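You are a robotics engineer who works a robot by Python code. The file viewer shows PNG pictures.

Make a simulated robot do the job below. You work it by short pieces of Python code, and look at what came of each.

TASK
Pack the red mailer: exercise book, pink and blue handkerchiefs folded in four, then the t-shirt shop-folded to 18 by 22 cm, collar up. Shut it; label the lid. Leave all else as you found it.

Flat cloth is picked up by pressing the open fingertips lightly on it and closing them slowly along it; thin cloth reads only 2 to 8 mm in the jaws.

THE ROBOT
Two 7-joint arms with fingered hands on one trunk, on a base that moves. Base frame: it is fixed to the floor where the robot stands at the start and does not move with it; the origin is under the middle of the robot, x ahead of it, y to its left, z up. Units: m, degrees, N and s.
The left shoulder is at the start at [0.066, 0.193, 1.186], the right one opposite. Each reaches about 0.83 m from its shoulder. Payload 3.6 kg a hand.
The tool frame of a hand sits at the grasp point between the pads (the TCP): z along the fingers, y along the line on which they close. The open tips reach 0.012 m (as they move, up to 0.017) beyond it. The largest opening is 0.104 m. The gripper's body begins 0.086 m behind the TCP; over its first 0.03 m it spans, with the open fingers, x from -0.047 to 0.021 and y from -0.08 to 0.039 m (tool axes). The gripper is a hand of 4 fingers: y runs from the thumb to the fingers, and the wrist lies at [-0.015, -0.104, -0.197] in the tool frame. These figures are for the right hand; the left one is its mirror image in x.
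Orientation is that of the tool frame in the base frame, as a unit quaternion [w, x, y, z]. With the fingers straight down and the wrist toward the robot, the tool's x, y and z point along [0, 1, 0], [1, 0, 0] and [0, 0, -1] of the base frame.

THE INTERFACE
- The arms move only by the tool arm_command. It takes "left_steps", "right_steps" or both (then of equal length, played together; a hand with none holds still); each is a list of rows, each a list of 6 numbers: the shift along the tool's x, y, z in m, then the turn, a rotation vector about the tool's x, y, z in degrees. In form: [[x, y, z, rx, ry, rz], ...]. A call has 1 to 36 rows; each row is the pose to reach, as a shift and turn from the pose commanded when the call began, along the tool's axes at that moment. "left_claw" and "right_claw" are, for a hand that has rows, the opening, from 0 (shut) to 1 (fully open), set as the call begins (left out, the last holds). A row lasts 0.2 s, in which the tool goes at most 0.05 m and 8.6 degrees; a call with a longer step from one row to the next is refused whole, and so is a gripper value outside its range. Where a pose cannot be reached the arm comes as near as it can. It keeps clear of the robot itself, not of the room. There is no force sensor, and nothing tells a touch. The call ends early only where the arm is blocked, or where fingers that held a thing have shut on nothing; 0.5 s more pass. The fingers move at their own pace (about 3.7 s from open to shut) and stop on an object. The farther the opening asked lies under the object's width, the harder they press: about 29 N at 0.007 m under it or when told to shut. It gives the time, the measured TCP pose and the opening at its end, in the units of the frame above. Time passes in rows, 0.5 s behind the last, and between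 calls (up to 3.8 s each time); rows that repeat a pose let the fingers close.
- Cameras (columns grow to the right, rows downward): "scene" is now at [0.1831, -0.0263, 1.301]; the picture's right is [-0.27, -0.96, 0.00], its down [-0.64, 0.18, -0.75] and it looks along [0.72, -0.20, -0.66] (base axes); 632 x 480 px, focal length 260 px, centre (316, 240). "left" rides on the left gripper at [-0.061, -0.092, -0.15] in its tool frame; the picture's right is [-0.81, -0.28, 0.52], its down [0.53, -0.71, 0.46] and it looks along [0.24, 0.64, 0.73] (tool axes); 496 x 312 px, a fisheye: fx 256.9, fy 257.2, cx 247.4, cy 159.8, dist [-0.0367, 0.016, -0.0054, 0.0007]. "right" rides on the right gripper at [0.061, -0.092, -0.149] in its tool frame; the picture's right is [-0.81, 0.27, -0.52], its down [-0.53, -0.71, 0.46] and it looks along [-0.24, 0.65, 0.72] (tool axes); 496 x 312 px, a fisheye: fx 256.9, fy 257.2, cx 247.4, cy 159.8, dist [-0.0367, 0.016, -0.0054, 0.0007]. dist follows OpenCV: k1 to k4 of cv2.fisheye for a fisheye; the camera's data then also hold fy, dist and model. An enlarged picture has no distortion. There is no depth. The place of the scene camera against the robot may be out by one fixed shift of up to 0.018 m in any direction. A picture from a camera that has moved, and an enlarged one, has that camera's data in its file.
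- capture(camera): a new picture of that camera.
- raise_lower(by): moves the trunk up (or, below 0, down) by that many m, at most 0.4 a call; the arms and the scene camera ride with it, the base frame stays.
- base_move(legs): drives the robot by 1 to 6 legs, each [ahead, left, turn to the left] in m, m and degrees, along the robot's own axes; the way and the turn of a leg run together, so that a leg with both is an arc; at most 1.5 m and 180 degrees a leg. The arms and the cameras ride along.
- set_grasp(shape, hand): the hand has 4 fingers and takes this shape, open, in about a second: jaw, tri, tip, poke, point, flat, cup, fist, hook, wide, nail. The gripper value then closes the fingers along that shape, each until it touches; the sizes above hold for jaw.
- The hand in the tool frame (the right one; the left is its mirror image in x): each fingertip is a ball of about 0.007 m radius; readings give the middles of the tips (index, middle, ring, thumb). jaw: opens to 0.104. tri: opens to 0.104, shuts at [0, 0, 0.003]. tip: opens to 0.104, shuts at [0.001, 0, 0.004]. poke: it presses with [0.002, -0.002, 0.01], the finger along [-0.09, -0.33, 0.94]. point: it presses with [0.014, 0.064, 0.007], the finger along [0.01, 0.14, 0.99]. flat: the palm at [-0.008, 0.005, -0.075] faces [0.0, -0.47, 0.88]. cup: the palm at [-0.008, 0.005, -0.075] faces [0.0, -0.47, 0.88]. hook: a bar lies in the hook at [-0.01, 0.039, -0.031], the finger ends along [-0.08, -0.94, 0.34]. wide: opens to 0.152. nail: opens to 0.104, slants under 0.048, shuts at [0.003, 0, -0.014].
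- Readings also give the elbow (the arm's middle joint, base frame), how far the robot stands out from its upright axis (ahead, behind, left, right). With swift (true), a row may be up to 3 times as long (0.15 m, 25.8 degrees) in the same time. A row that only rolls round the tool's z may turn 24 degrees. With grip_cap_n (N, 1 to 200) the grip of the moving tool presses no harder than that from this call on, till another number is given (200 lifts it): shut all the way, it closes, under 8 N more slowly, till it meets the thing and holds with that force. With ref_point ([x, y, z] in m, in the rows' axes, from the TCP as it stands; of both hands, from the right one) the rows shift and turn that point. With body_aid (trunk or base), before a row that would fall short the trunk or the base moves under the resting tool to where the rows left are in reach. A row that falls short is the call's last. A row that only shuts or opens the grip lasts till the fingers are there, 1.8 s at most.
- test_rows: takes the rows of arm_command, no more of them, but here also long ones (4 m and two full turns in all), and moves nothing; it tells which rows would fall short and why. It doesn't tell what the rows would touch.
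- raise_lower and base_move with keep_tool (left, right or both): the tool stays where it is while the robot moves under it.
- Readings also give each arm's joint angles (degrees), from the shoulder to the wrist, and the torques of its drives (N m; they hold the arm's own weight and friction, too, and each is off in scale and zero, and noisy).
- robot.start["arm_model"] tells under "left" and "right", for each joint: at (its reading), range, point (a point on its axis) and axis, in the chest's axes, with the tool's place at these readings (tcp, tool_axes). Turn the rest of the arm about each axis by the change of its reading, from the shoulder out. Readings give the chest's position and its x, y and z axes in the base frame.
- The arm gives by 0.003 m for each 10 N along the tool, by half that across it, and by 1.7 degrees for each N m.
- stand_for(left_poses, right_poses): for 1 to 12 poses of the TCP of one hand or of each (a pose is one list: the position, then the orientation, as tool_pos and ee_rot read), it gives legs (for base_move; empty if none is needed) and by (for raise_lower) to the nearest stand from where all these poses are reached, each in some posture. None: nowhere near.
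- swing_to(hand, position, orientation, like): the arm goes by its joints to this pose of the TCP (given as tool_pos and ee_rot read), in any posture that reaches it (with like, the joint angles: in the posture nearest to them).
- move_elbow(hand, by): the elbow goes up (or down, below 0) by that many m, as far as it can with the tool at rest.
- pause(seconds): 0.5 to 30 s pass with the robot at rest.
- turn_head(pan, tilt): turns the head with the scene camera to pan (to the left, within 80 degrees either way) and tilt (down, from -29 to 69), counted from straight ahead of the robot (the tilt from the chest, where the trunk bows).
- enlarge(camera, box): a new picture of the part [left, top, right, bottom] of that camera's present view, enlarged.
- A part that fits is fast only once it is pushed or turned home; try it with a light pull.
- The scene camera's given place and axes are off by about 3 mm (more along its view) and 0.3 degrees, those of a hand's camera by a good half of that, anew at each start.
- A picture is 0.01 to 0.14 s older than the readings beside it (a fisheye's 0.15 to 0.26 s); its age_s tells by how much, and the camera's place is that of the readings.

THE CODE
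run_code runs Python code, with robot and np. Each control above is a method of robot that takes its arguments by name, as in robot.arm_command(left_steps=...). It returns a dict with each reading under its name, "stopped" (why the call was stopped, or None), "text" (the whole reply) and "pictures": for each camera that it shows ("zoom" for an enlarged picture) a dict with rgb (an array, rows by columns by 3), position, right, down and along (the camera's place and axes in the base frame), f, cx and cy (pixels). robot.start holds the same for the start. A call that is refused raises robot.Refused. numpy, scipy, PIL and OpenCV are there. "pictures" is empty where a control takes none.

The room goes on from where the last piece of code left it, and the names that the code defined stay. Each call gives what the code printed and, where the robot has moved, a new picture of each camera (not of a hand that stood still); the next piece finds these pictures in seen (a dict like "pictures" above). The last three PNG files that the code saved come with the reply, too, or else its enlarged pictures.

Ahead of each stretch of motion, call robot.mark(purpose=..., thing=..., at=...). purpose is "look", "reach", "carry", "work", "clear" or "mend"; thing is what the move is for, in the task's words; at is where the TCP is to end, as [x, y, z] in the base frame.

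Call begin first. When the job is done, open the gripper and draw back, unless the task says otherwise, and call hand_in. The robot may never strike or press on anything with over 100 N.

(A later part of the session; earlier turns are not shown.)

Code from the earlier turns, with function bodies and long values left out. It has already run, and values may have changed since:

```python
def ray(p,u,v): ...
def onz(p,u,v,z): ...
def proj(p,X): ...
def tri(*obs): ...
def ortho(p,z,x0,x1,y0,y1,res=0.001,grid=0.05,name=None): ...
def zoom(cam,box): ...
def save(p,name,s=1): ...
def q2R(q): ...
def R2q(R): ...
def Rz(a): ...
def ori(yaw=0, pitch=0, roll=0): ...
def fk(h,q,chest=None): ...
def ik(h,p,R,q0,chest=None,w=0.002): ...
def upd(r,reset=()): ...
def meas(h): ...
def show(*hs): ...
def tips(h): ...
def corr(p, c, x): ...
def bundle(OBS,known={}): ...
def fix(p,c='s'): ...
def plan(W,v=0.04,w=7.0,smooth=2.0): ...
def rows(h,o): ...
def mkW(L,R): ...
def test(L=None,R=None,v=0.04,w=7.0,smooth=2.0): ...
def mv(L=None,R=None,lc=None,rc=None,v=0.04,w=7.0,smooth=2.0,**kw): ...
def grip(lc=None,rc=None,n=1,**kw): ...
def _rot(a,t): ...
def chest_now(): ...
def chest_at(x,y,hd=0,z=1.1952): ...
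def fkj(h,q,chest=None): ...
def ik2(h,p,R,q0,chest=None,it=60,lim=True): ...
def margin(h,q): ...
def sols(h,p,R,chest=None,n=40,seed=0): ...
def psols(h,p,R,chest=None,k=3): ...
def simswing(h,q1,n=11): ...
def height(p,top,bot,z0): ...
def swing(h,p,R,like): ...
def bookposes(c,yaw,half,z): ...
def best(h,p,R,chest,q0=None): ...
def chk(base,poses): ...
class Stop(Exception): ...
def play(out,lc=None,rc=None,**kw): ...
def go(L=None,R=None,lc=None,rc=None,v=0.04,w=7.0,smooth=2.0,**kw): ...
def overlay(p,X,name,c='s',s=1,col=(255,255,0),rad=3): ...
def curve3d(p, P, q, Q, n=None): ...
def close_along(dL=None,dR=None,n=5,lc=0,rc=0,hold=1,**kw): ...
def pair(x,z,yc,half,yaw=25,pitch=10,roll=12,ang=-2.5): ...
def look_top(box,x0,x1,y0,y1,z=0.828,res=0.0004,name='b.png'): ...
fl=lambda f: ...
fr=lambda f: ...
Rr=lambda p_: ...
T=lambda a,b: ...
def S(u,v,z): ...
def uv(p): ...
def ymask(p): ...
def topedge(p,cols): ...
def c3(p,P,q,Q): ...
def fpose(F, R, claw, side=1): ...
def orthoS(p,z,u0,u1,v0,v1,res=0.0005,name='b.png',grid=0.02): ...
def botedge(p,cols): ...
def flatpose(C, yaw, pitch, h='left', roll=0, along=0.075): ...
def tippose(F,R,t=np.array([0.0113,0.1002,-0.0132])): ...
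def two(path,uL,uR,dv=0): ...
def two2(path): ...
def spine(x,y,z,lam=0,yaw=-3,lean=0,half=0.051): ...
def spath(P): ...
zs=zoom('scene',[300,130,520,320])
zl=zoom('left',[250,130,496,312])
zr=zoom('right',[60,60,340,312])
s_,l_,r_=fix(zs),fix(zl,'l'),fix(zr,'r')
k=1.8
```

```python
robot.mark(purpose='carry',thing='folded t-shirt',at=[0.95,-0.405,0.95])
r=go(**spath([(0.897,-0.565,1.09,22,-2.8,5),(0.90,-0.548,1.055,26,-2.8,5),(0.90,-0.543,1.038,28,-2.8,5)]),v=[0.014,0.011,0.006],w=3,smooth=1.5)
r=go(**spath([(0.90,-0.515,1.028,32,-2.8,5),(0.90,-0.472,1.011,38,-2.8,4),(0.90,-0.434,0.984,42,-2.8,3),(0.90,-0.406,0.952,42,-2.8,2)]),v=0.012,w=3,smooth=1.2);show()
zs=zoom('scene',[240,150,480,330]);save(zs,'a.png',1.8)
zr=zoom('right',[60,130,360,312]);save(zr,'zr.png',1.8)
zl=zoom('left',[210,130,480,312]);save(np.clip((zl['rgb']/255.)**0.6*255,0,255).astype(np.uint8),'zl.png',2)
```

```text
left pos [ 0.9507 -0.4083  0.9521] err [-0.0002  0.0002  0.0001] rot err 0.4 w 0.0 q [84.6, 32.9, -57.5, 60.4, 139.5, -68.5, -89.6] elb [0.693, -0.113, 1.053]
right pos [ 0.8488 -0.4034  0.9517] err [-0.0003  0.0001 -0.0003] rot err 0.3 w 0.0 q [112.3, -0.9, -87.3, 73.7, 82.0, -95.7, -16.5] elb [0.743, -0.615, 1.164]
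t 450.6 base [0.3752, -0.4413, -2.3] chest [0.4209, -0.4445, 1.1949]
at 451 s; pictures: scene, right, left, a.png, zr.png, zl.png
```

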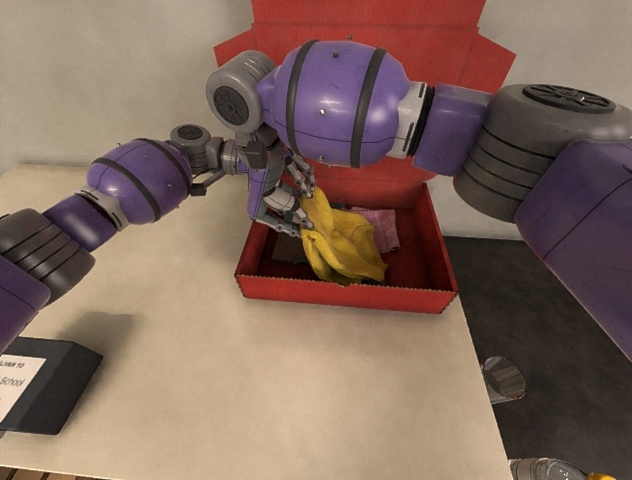

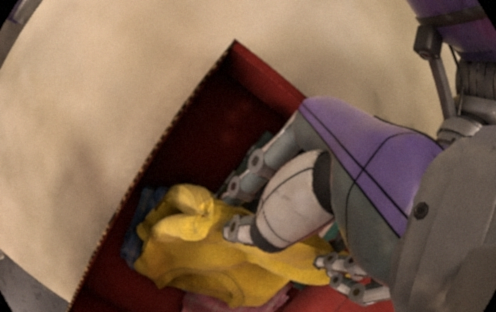

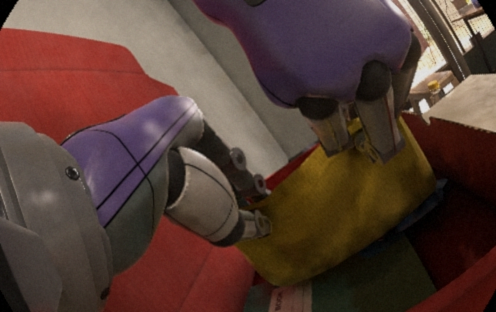

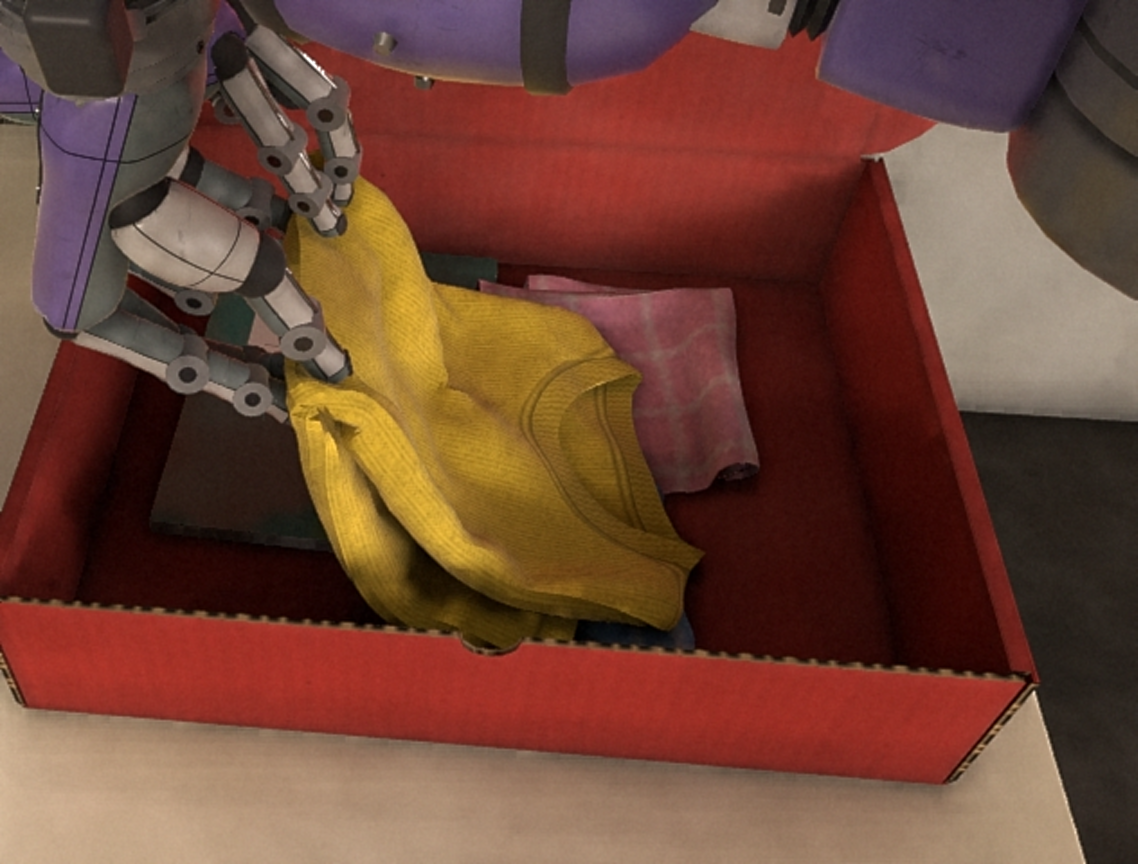

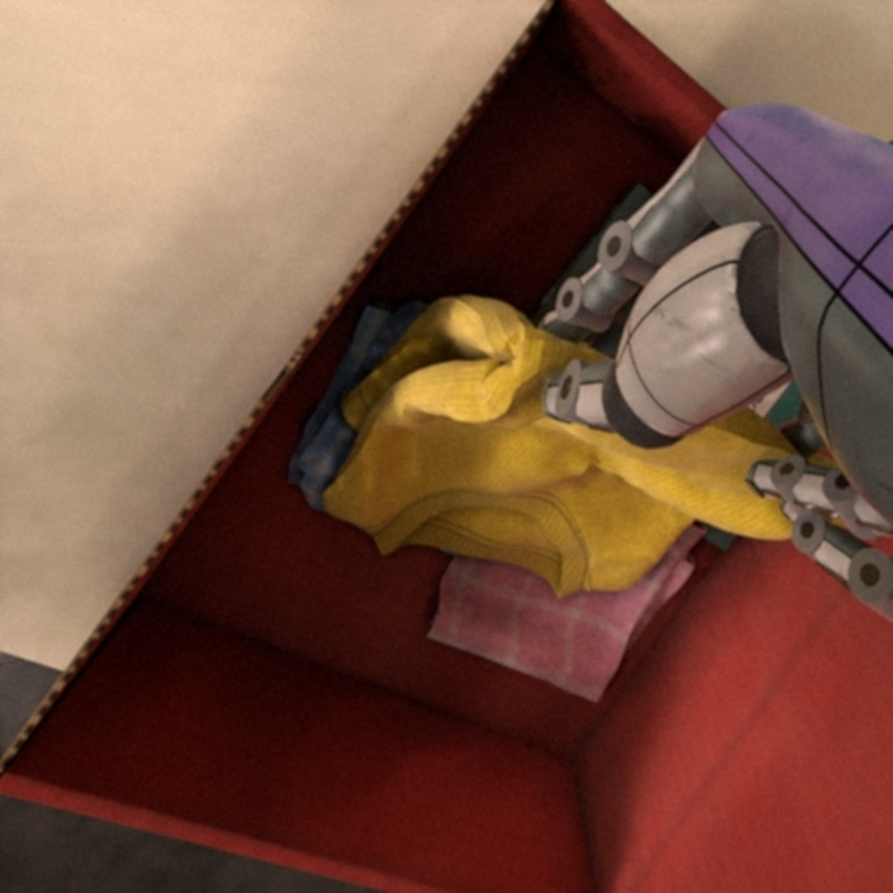

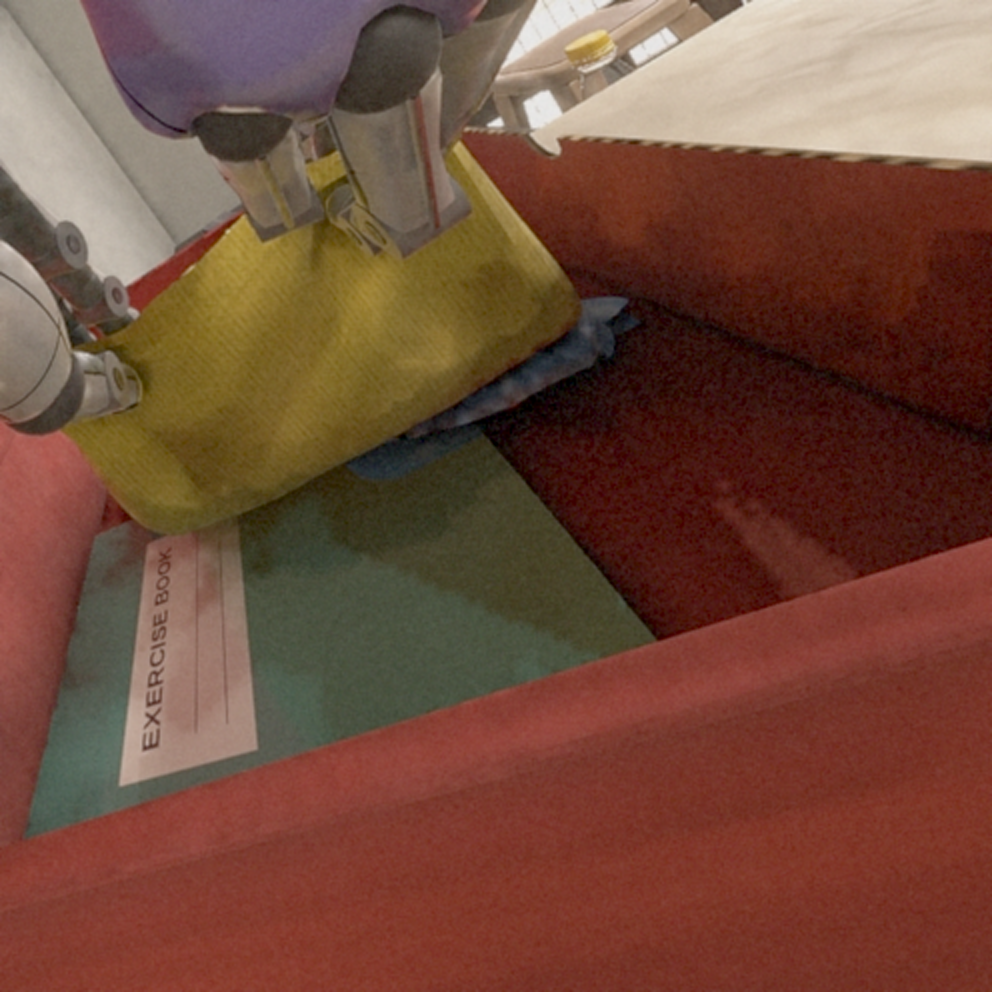

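```python
s_,l_,r_=fix(zs),fix(zl,'l'),fix(zr,'r');k=1.8
for nm,obs in dict(hpsF=[(s_,642/k,377/k),(r_,559/k,597/k)],hpsN=[(s_,705/k,553/k),(r_,383/k,555/k)],shN=[(s_,675/k,628/k),(r_,324/k,502/k)],hemN=[(s_,575/k,632/k),(r_,346/k,420/k)],shF=[(s_,590/k,322/k),(r_,622/k,590/k)],kink=[(s_,445/k,387/k),(r_,592/k,465/k)]).items():
    X,e=tri(*obs);print(nm,X,e)
print(onz(r_,346/k,420/k,0.845),onz(s_,575/k,632/k,0.845))
print('belly',onz(l_,160/2,533/2,0.852),onz(l_,380/2,440/2,0.856),onz(l_,575/2,325/2,0.856))
```

```text
hpsF [ 0.9625 -0.5664  0.8369] [0.0008, 0.0008]
hpsN [ 0.8563 -0.5818  0.8361] [0.0001, 0.0001]
shN [ 0.8128 -0.5614  0.843 ] [0.0, 0.0]
hemN [ 0.8013 -0.5152  0.8529] [0.0031, 0.0031]
shF [ 0.99   -0.5412  0.8473] [0.0005, 0.0005]
kink [ 0.908  -0.4649  0.8855] [0.0009, 0.0009]
[ 0.8001 -0.5162  0.845 ] [ 0.8084 -0.5192  0.845 ]
belly [ 0.9945 -0.4484  0.852 ] [ 0.8908 -0.4301  0.856 ] [ 0.8125 -0.436   0.856 ]
at 451 s; pictures: none, as the robot has not moved
```

```python
robot.mark(purpose='mend',thing='folded t-shirt, landed too far left',at=[0.95,-0.607,1.05])
r=go(**spath([(0.90,-0.445,0.995,38,-2.8,3),(0.90,-0.495,1.03,31,-2.8,4),(0.90,-0.548,1.06,25,-2.8,5),(0.90,-0.588,1.066,23,-2.8,5),(0.90,-0.605,1.056,23,-2.8,5)]),v=[0.016,0.016,0.014,0.011,0.007],w=4,smooth=1.5);show()
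```

```text
left pos [ 0.9511 -0.6077  1.0556] err [ 0.0002 -0.0002 -0.0004] rot err 0.4 w 0.0 q [109.4, 11.6, -74.2, 62.8, 118.1, -52.7, -53.3] elb [0.757, -0.229, 1.155]
right pos [ 0.8493 -0.6022  1.0557] err [ 0.0002  0.0003 -0.0003] rot err 0.4 w 0.0 q [113.9, 41.8, -69.4, 101.7, 95.0, -94.7, -31.4] elb [0.676, -0.834, 1.185]
t 455.5 base [0.3752, -0.4413, -2.3] chest [0.4208, -0.4445, 1.1955]
at 456 s; pictures: scene, right, left
```

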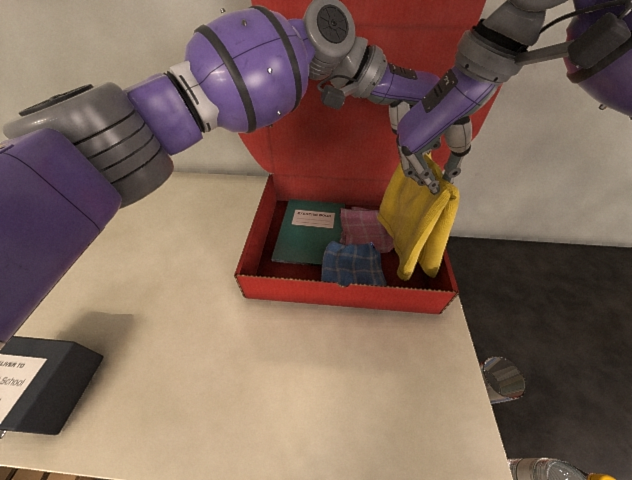

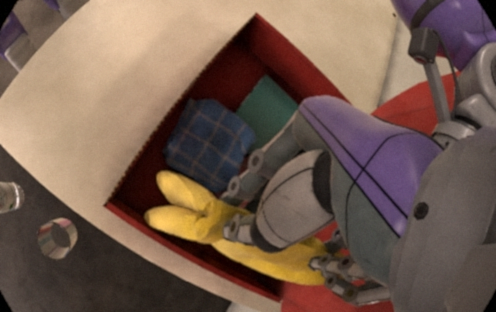

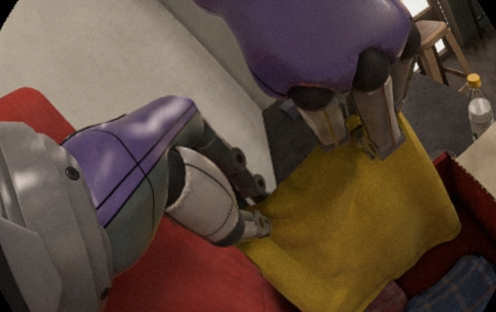

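```python
zs=zoom('scene',[300,130,520,320]);save(zs,'a.png',1.8)
zl=zoom('left',[250,130,496,312]);save(np.clip((zl['rgb']/255.)**0.7*255,0,255).astype(np.uint8),'zl.png',1.8)
zr=zoom('right',[60,60,340,312]);save(zr,'zr.png',1.8)
```

```text
at 456 s; pictures: a.png, zl.png, zr.png
```

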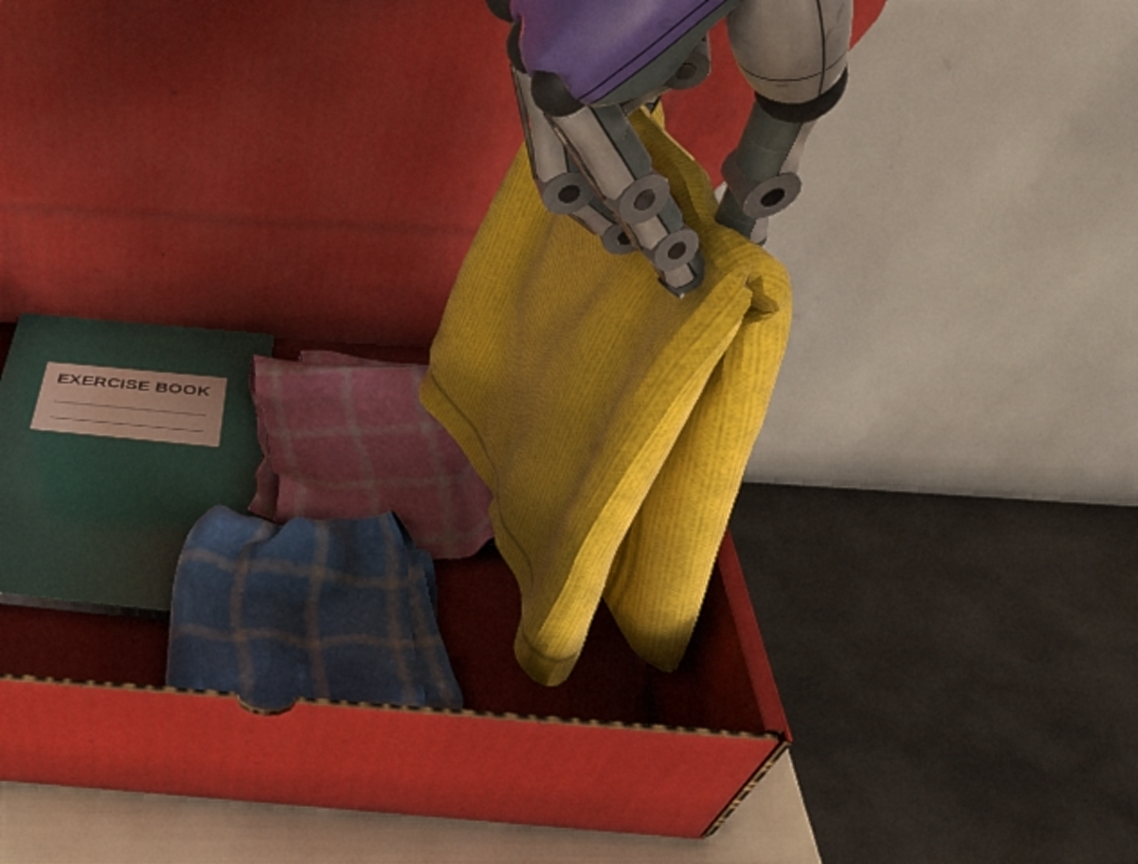

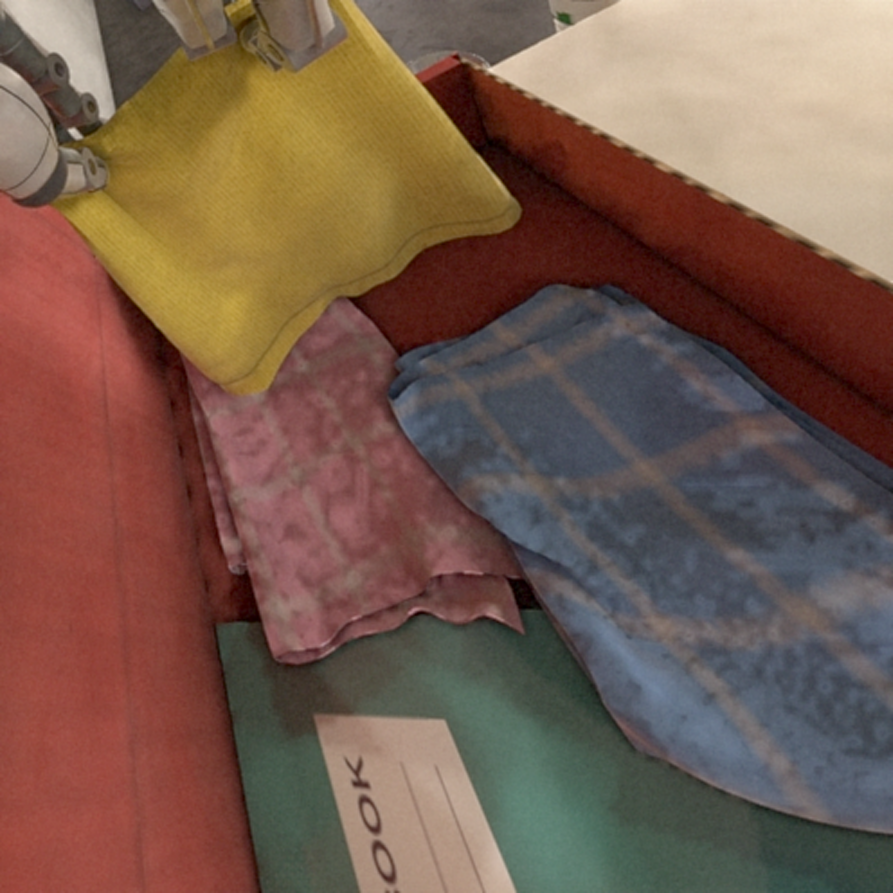

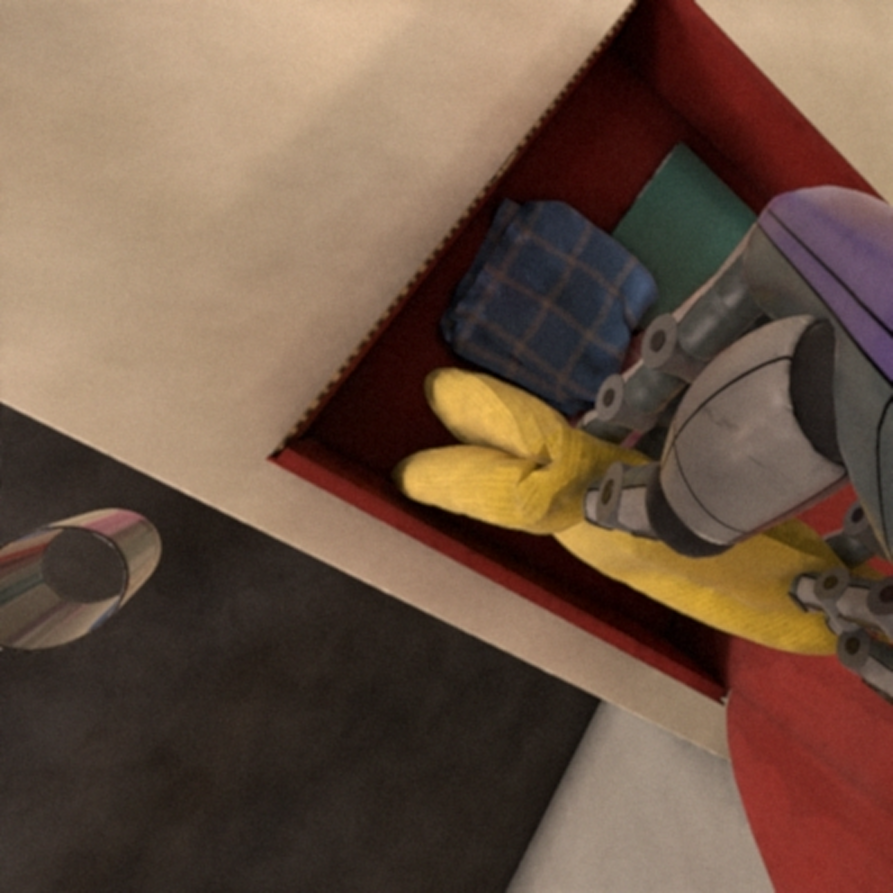

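```python
robot.mark(purpose='carry',thing='folded t-shirt',at=[0.951,-0.425,0.905])
r=go(**spath([(0.90,-0.605,1.034,28,-2.8,5),(0.90,-0.58,1.022,32,-2.8,5),(0.90,-0.537,1.005,38,-2.8,4),(0.90,-0.499,0.979,42,-2.8,3),(0.90,-0.468,0.948,44,-2.8,2),(0.90,-0.44,0.921,44,-2.8,1),(0.90,-0.424,0.906,41,-2.8,0)]),v=[0.008,0.011,0.012,0.012,0.012,0.011,0.008],w=3,smooth=1.0);show()
zs=zoom('scene',[240,150,480,330]);save(zs,'a.png',1.8)
zr=zoom('right',[60,130,360,312]);save(zr,'zr.png',1.8)
zl=zoom('left',[210,130,480,312]);save(np.clip((zl['rgb']/255.)**0.6*255,0,255).astype(np.uint8),'zl.png',2)
```

```text
left pos [ 0.9504 -0.4266  0.9056] err [-0.0005 -0.0001 -0.0004] rot err 0.2 w 0.0 q [82.4, 26.0, -55.7, 50.9, 135.2, -72.1, -93.3] elb [0.7, -0.147, 1.036]
right pos [ 0.8488 -0.4209  0.9056] err [-0.0003  0.0006 -0.0004] rot err 0.3 w 0.0 q [106.8, 2.3, -88.1, 74.6, 78.9, -92.5, -17.3] elb [0.741, -0.632, 1.134]
t 461.5 base [0.3752, -0.4413, -2.3] chest [0.4208, -0.4445, 1.1951]
at 462 s; pictures: scene, right, left, a.png, zr.png, zl.png
```

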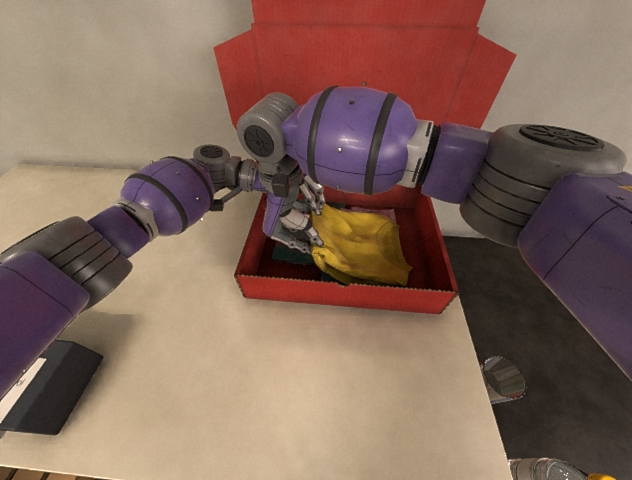

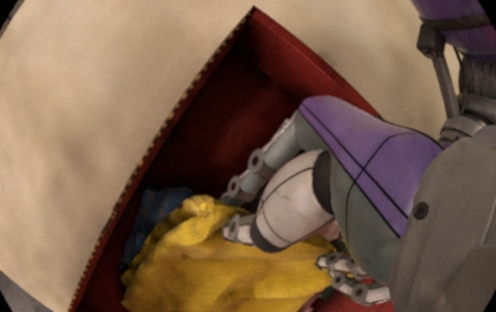

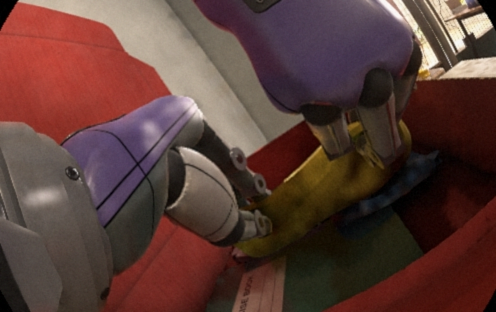

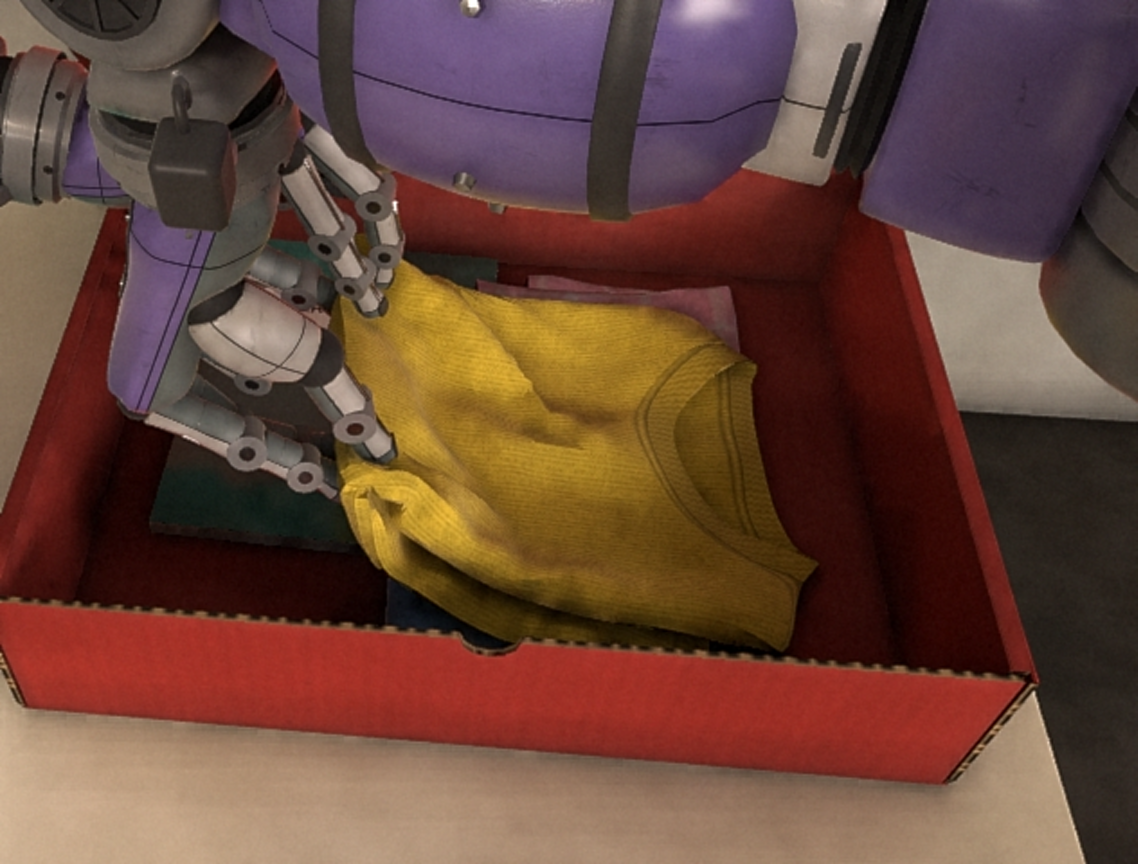

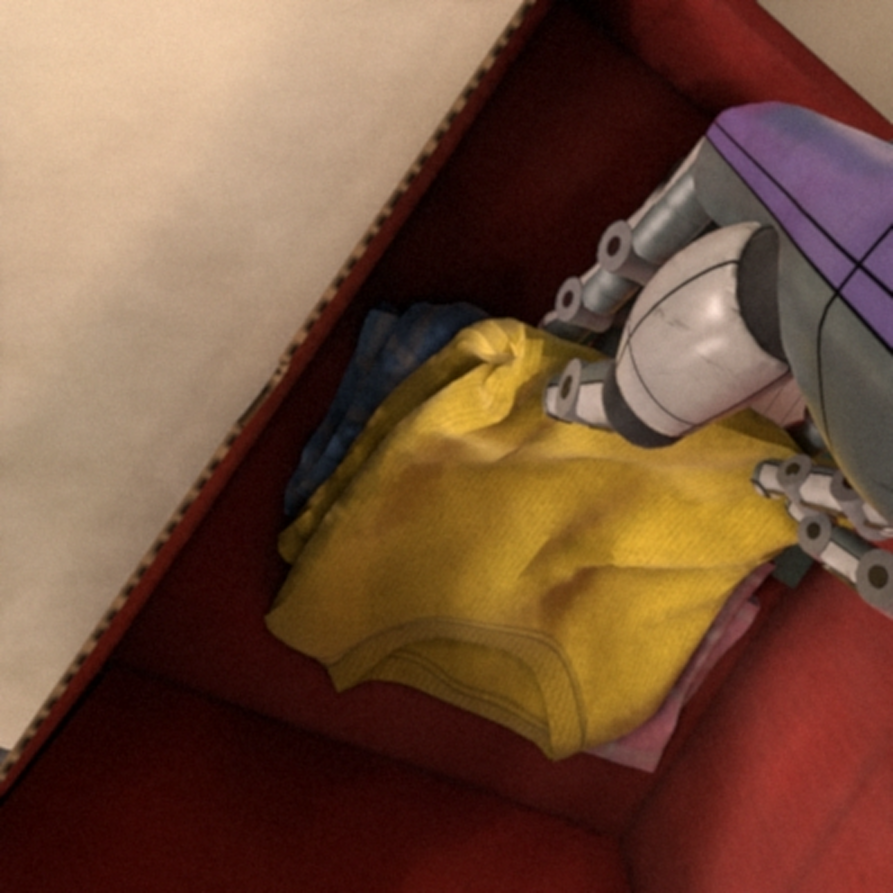

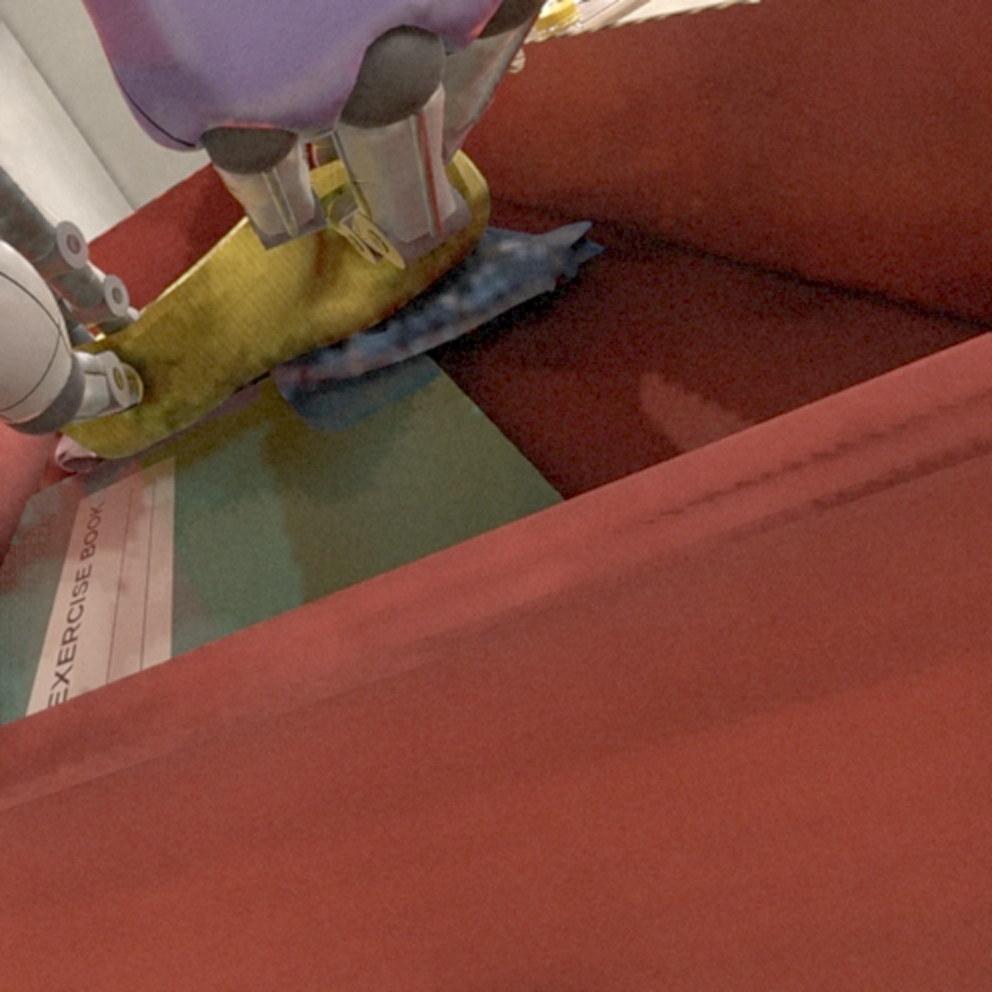

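```python
s_,l_,r_=fix(zs),fix(zl,'l'),fix(zr,'r');k=1.8
for nm,obs in dict(hpsF=[(s_,757/k,366/k),(r_,554/k,759/k)],hpsN=[(s_,818/k,565/k),(r_,338/k,692/k)],shN=[(s_,784/k,650/k),(r_,266/k,622/k)],pinkBR=[(s_,730/k,287/k),(r_,654/k,771/k)],kink=[(s_,530/k,385/k),(r_,655/k,570/k)]).items():
    X,e=tri(*obs);print(nm,X,e)
print('hemN',onz(r_,283/k,555/k,0.835))
robot.mark(purpose='carry',thing='folded t-shirt',at=[0.951,-0.406,0.886])
r=go(**spath([(0.90,-0.411,0.897,34,-2.8,0),(0.90,-0.404,0.886,27,-2.8,0)]),v=0.006,w=3,smooth=1.0);show()
zs=zoom('scene',[240,150,480,330]);save(zs,'a.png',1.8)
zr=zoom('right',[60,130,360,312]);save(zr,'zr.png',1.8)
```

```text
hpsF [ 0.9644 -0.6218  0.8447] [0.0006, 0.0006]
hpsN [ 0.8537 -0.6322  0.8332] [0.0003, 0.0003]
shN [ 0.8081 -0.6079  0.8364] [0.0004, 0.0004]
pinkBR [ 1.029  -0.6205  0.8369] [0.0, 0.0]
kink [ 0.9533 -0.5107  0.8453] [0.0052, 0.0052]
hemN [ 0.8    -0.5783  0.835 ]
left pos [ 0.9508 -0.4062  0.8857] err [-0.0001  0.0003 -0.0003] rot err 0.1 w 0.0 q [87.1, 29.5, -64.0, 56.2, 127.7, -68.1, -85.9] elb [0.704, -0.131, 1.057]
right pos [ 0.8486 -0.4016  0.8856] err [-0.0005 -0.0001 -0.0004] rot err 0.3 w 0.0 q [101.7, 8.3, -83.6, 80.4, 77.9, -82.0, -18.2] elb [0.734, -0.665, 1.108]
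t 463.3 base [0.3752, -0.4412, -2.3] chest [0.4209, -0.4444, 1.195]
at 463 s; pictures: scene, right, left, a.png, zr.png
```

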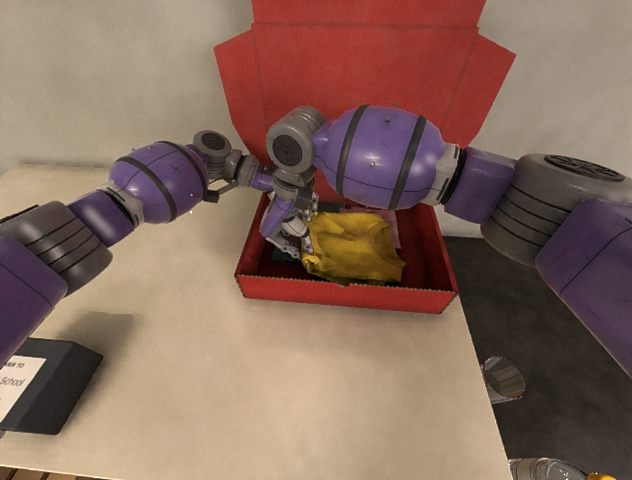

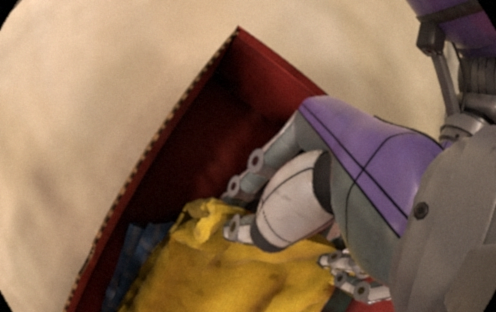

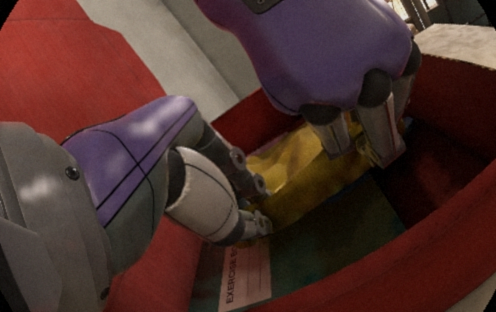

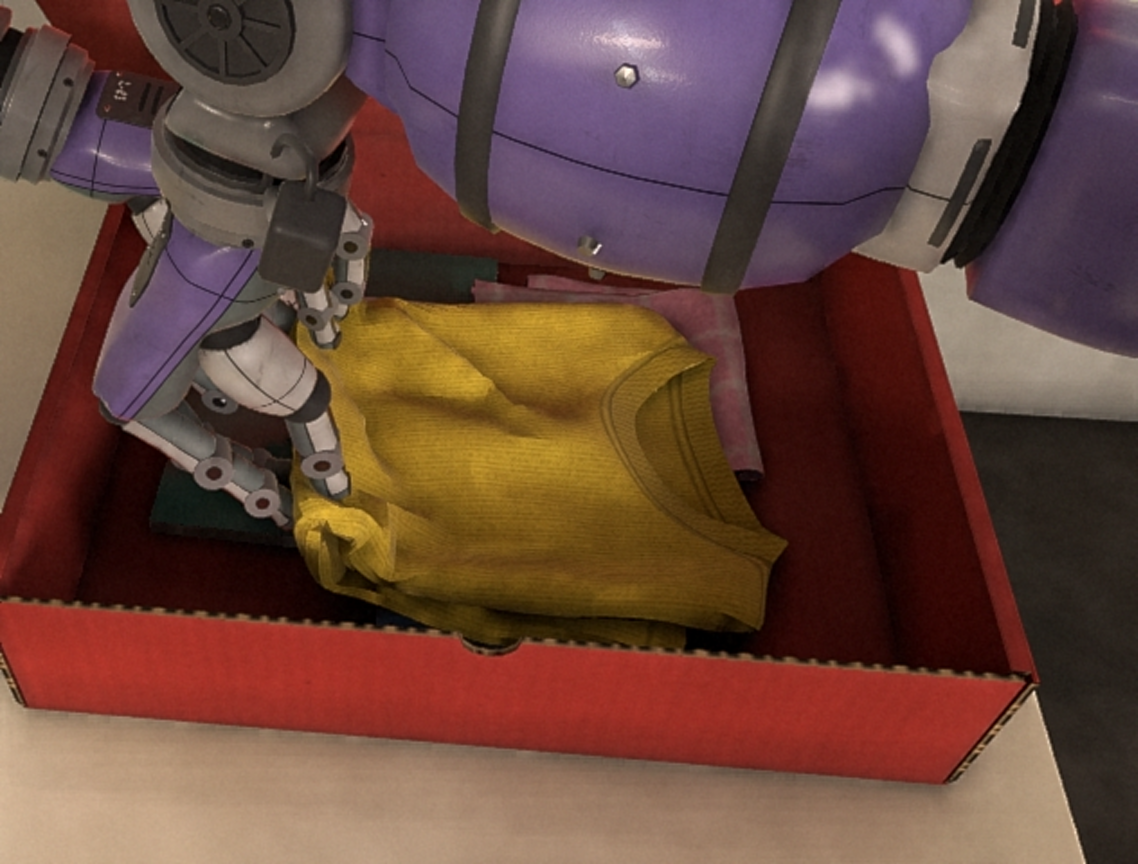

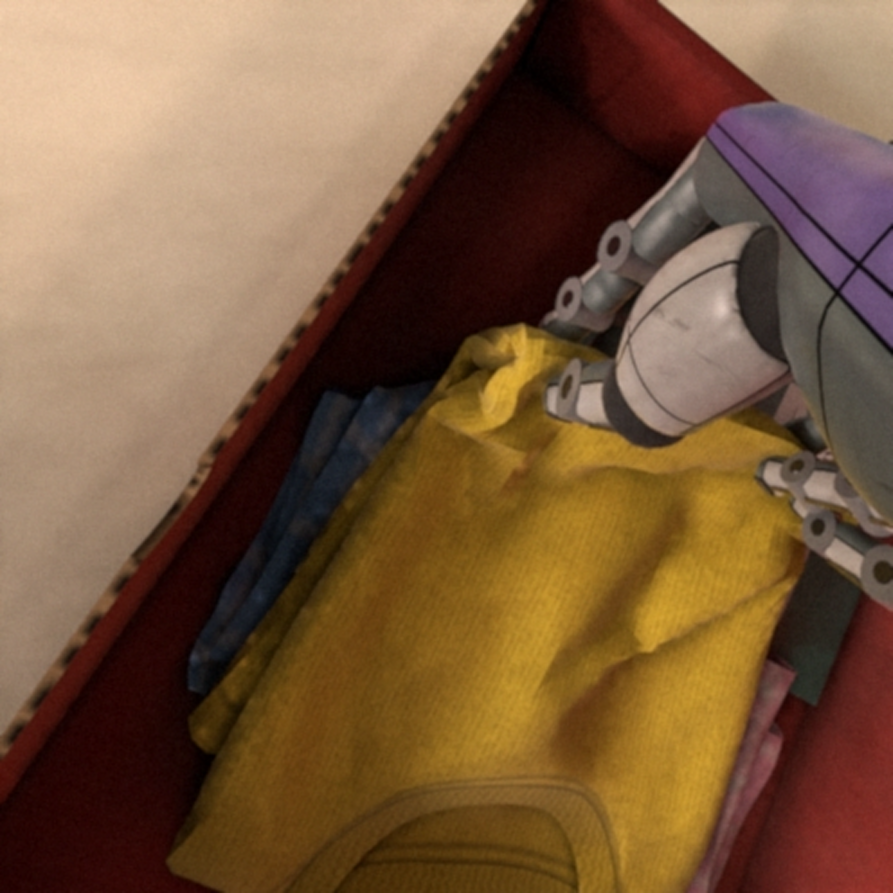

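```python
robot.mark(purpose='clear',thing='folded t-shirt',at=[0.92,-0.33,1.0])
close_along(dL=[0,0.002,0.006],dR=[0,0.002,0.006],n=5,lc=0.3,rc=0.3,hold=0)
P=spath([(0.90,-0.388,0.905,20,-2.8,0),(0.90,-0.378,0.945,12,-2.8,0)])
P['L'].append((np.array([0.925,-0.32,1.0]),ori(-80,8,0)));P['R'].append((np.array([0.82,-0.44,0.99]),ori(78,0,0)))
P['L'].append((np.array([0.90,-0.29,1.02]),ori(-70,8,0)));P['R'].append((np.array([0.82,-0.64,1.03]),ori(60,8,0)))
r=go(**P,v=[0.008,0.016,0.03,0.04]);show()
zs=zoom('scene',[250,175,460,315]);save(zs,'a.png',1.8)
ortho(fix(zs),0.845,0.76,1.06,-0.68,-0.32,res=0.0004,grid=0.02,name='b.png')
```

```text
left pos [ 0.9003 -0.29    1.0198] err [ 0.0003  0.     -0.0002] rot err 0.2 w 0.0319 q [105.6, 60.4, -72.4, 99.4, 109.8, -60.1, -34.8] elb [0.632, -0.002, 1.16]
right pos [ 0.8198 -0.6396  1.0298] err [-0.0002  0.0004 -0.0002] rot err 0.5 w 0.0316 q [89.3, 70.7, -53.0, 118.3, 101.7, -60.7, -20.1] elb [0.541, -0.928, 1.143]
t 468.2 base [0.3752, -0.4413, -2.3] chest [0.4211, -0.4445, 1.1942]
at 468 s; pictures: scene, right, left, a.png, b.png
```

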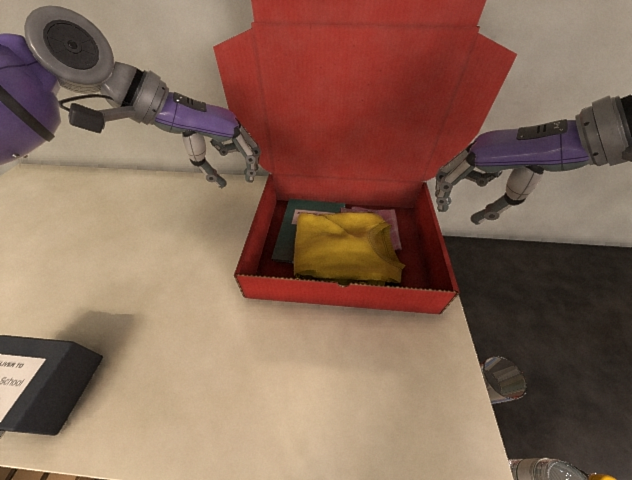

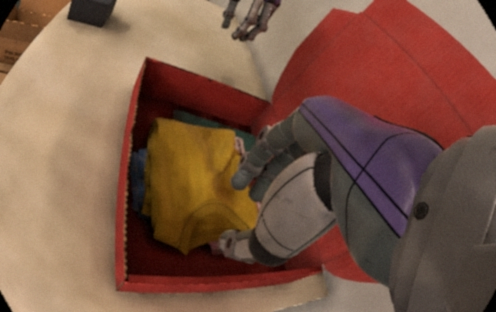

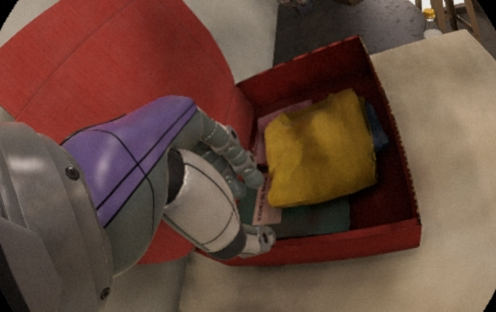

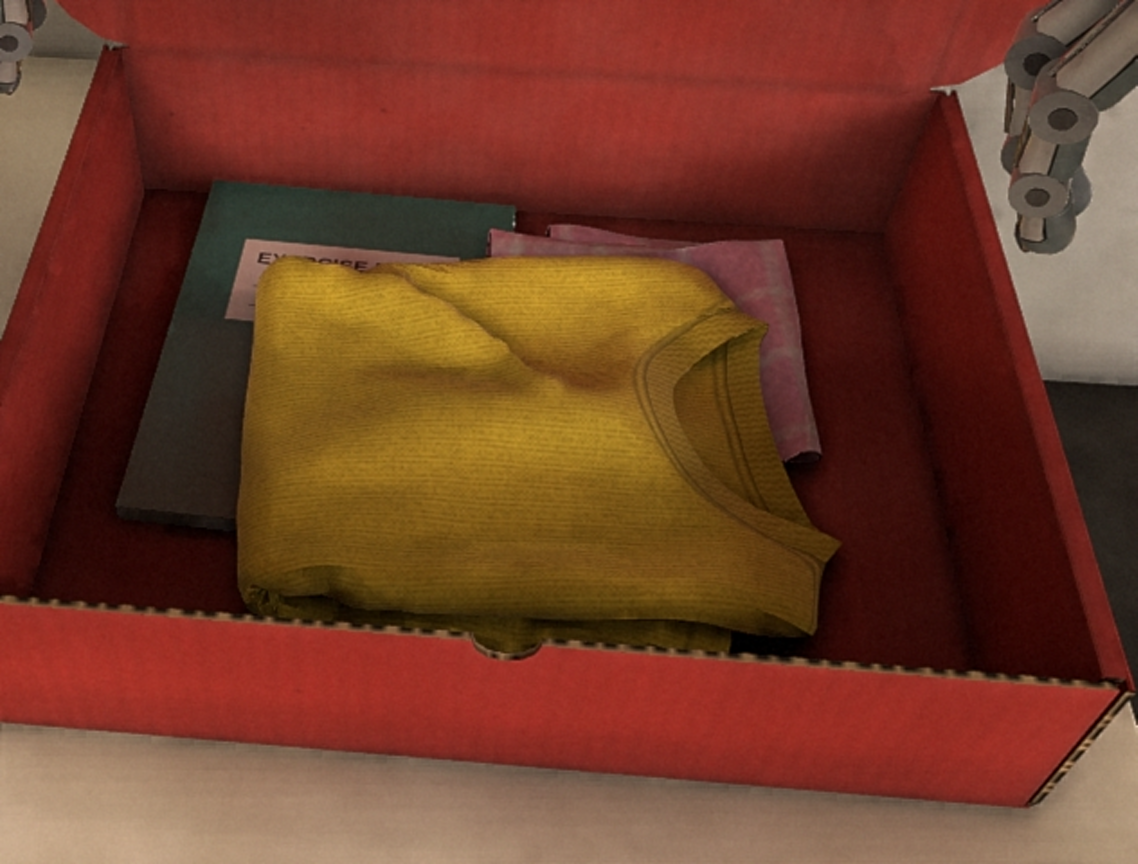

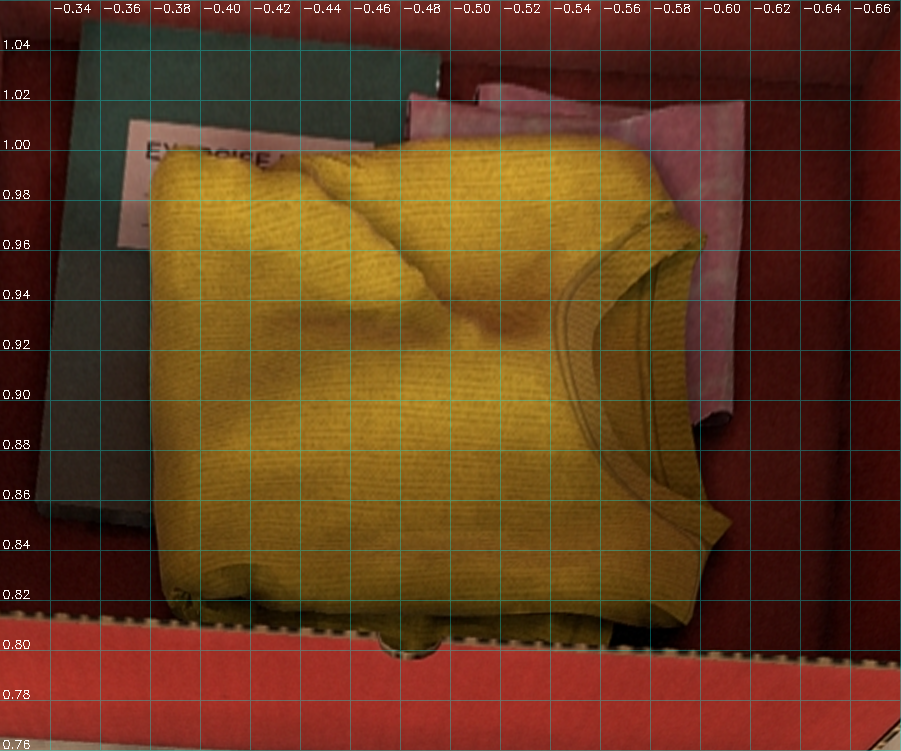

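```python
zr=zoom('right',[110,95,290,275]);save(np.clip((zr['rgb']/255.)**0.8*255,0,255).astype(np.uint8),'zr.png',2)
zl=zoom('left',[240,65,410,235]);save(np.clip((zl['rgb']/255.)**0.7*255,0,255).astype(np.uint8),'zl.png',2)
s_,l_,r_=fix(zs),fix(zl,'l'),fix(zr,'r')
a=ortho(r_,0.845,0.76,1.04,-0.66,-0.34,res=0.0006,grid=0.02);b=ortho(l_,0.845,0.76,1.04,-0.66,-0.34,res=0.0006,grid=0.02)
save(np.clip((np.hstack([a,b])/255.)**0.7*255,0,255).astype(np.uint8),'b.png')
print(r_['position'],l_['position'],s_['position'])
```

```text
[ 0.7115 -0.7053  1.1636] [ 0.8043 -0.2056  1.156 ] [ 0.5391 -0.4387  1.287 ]
at 468 s; pictures: zr.png, zl.png, b.png
```

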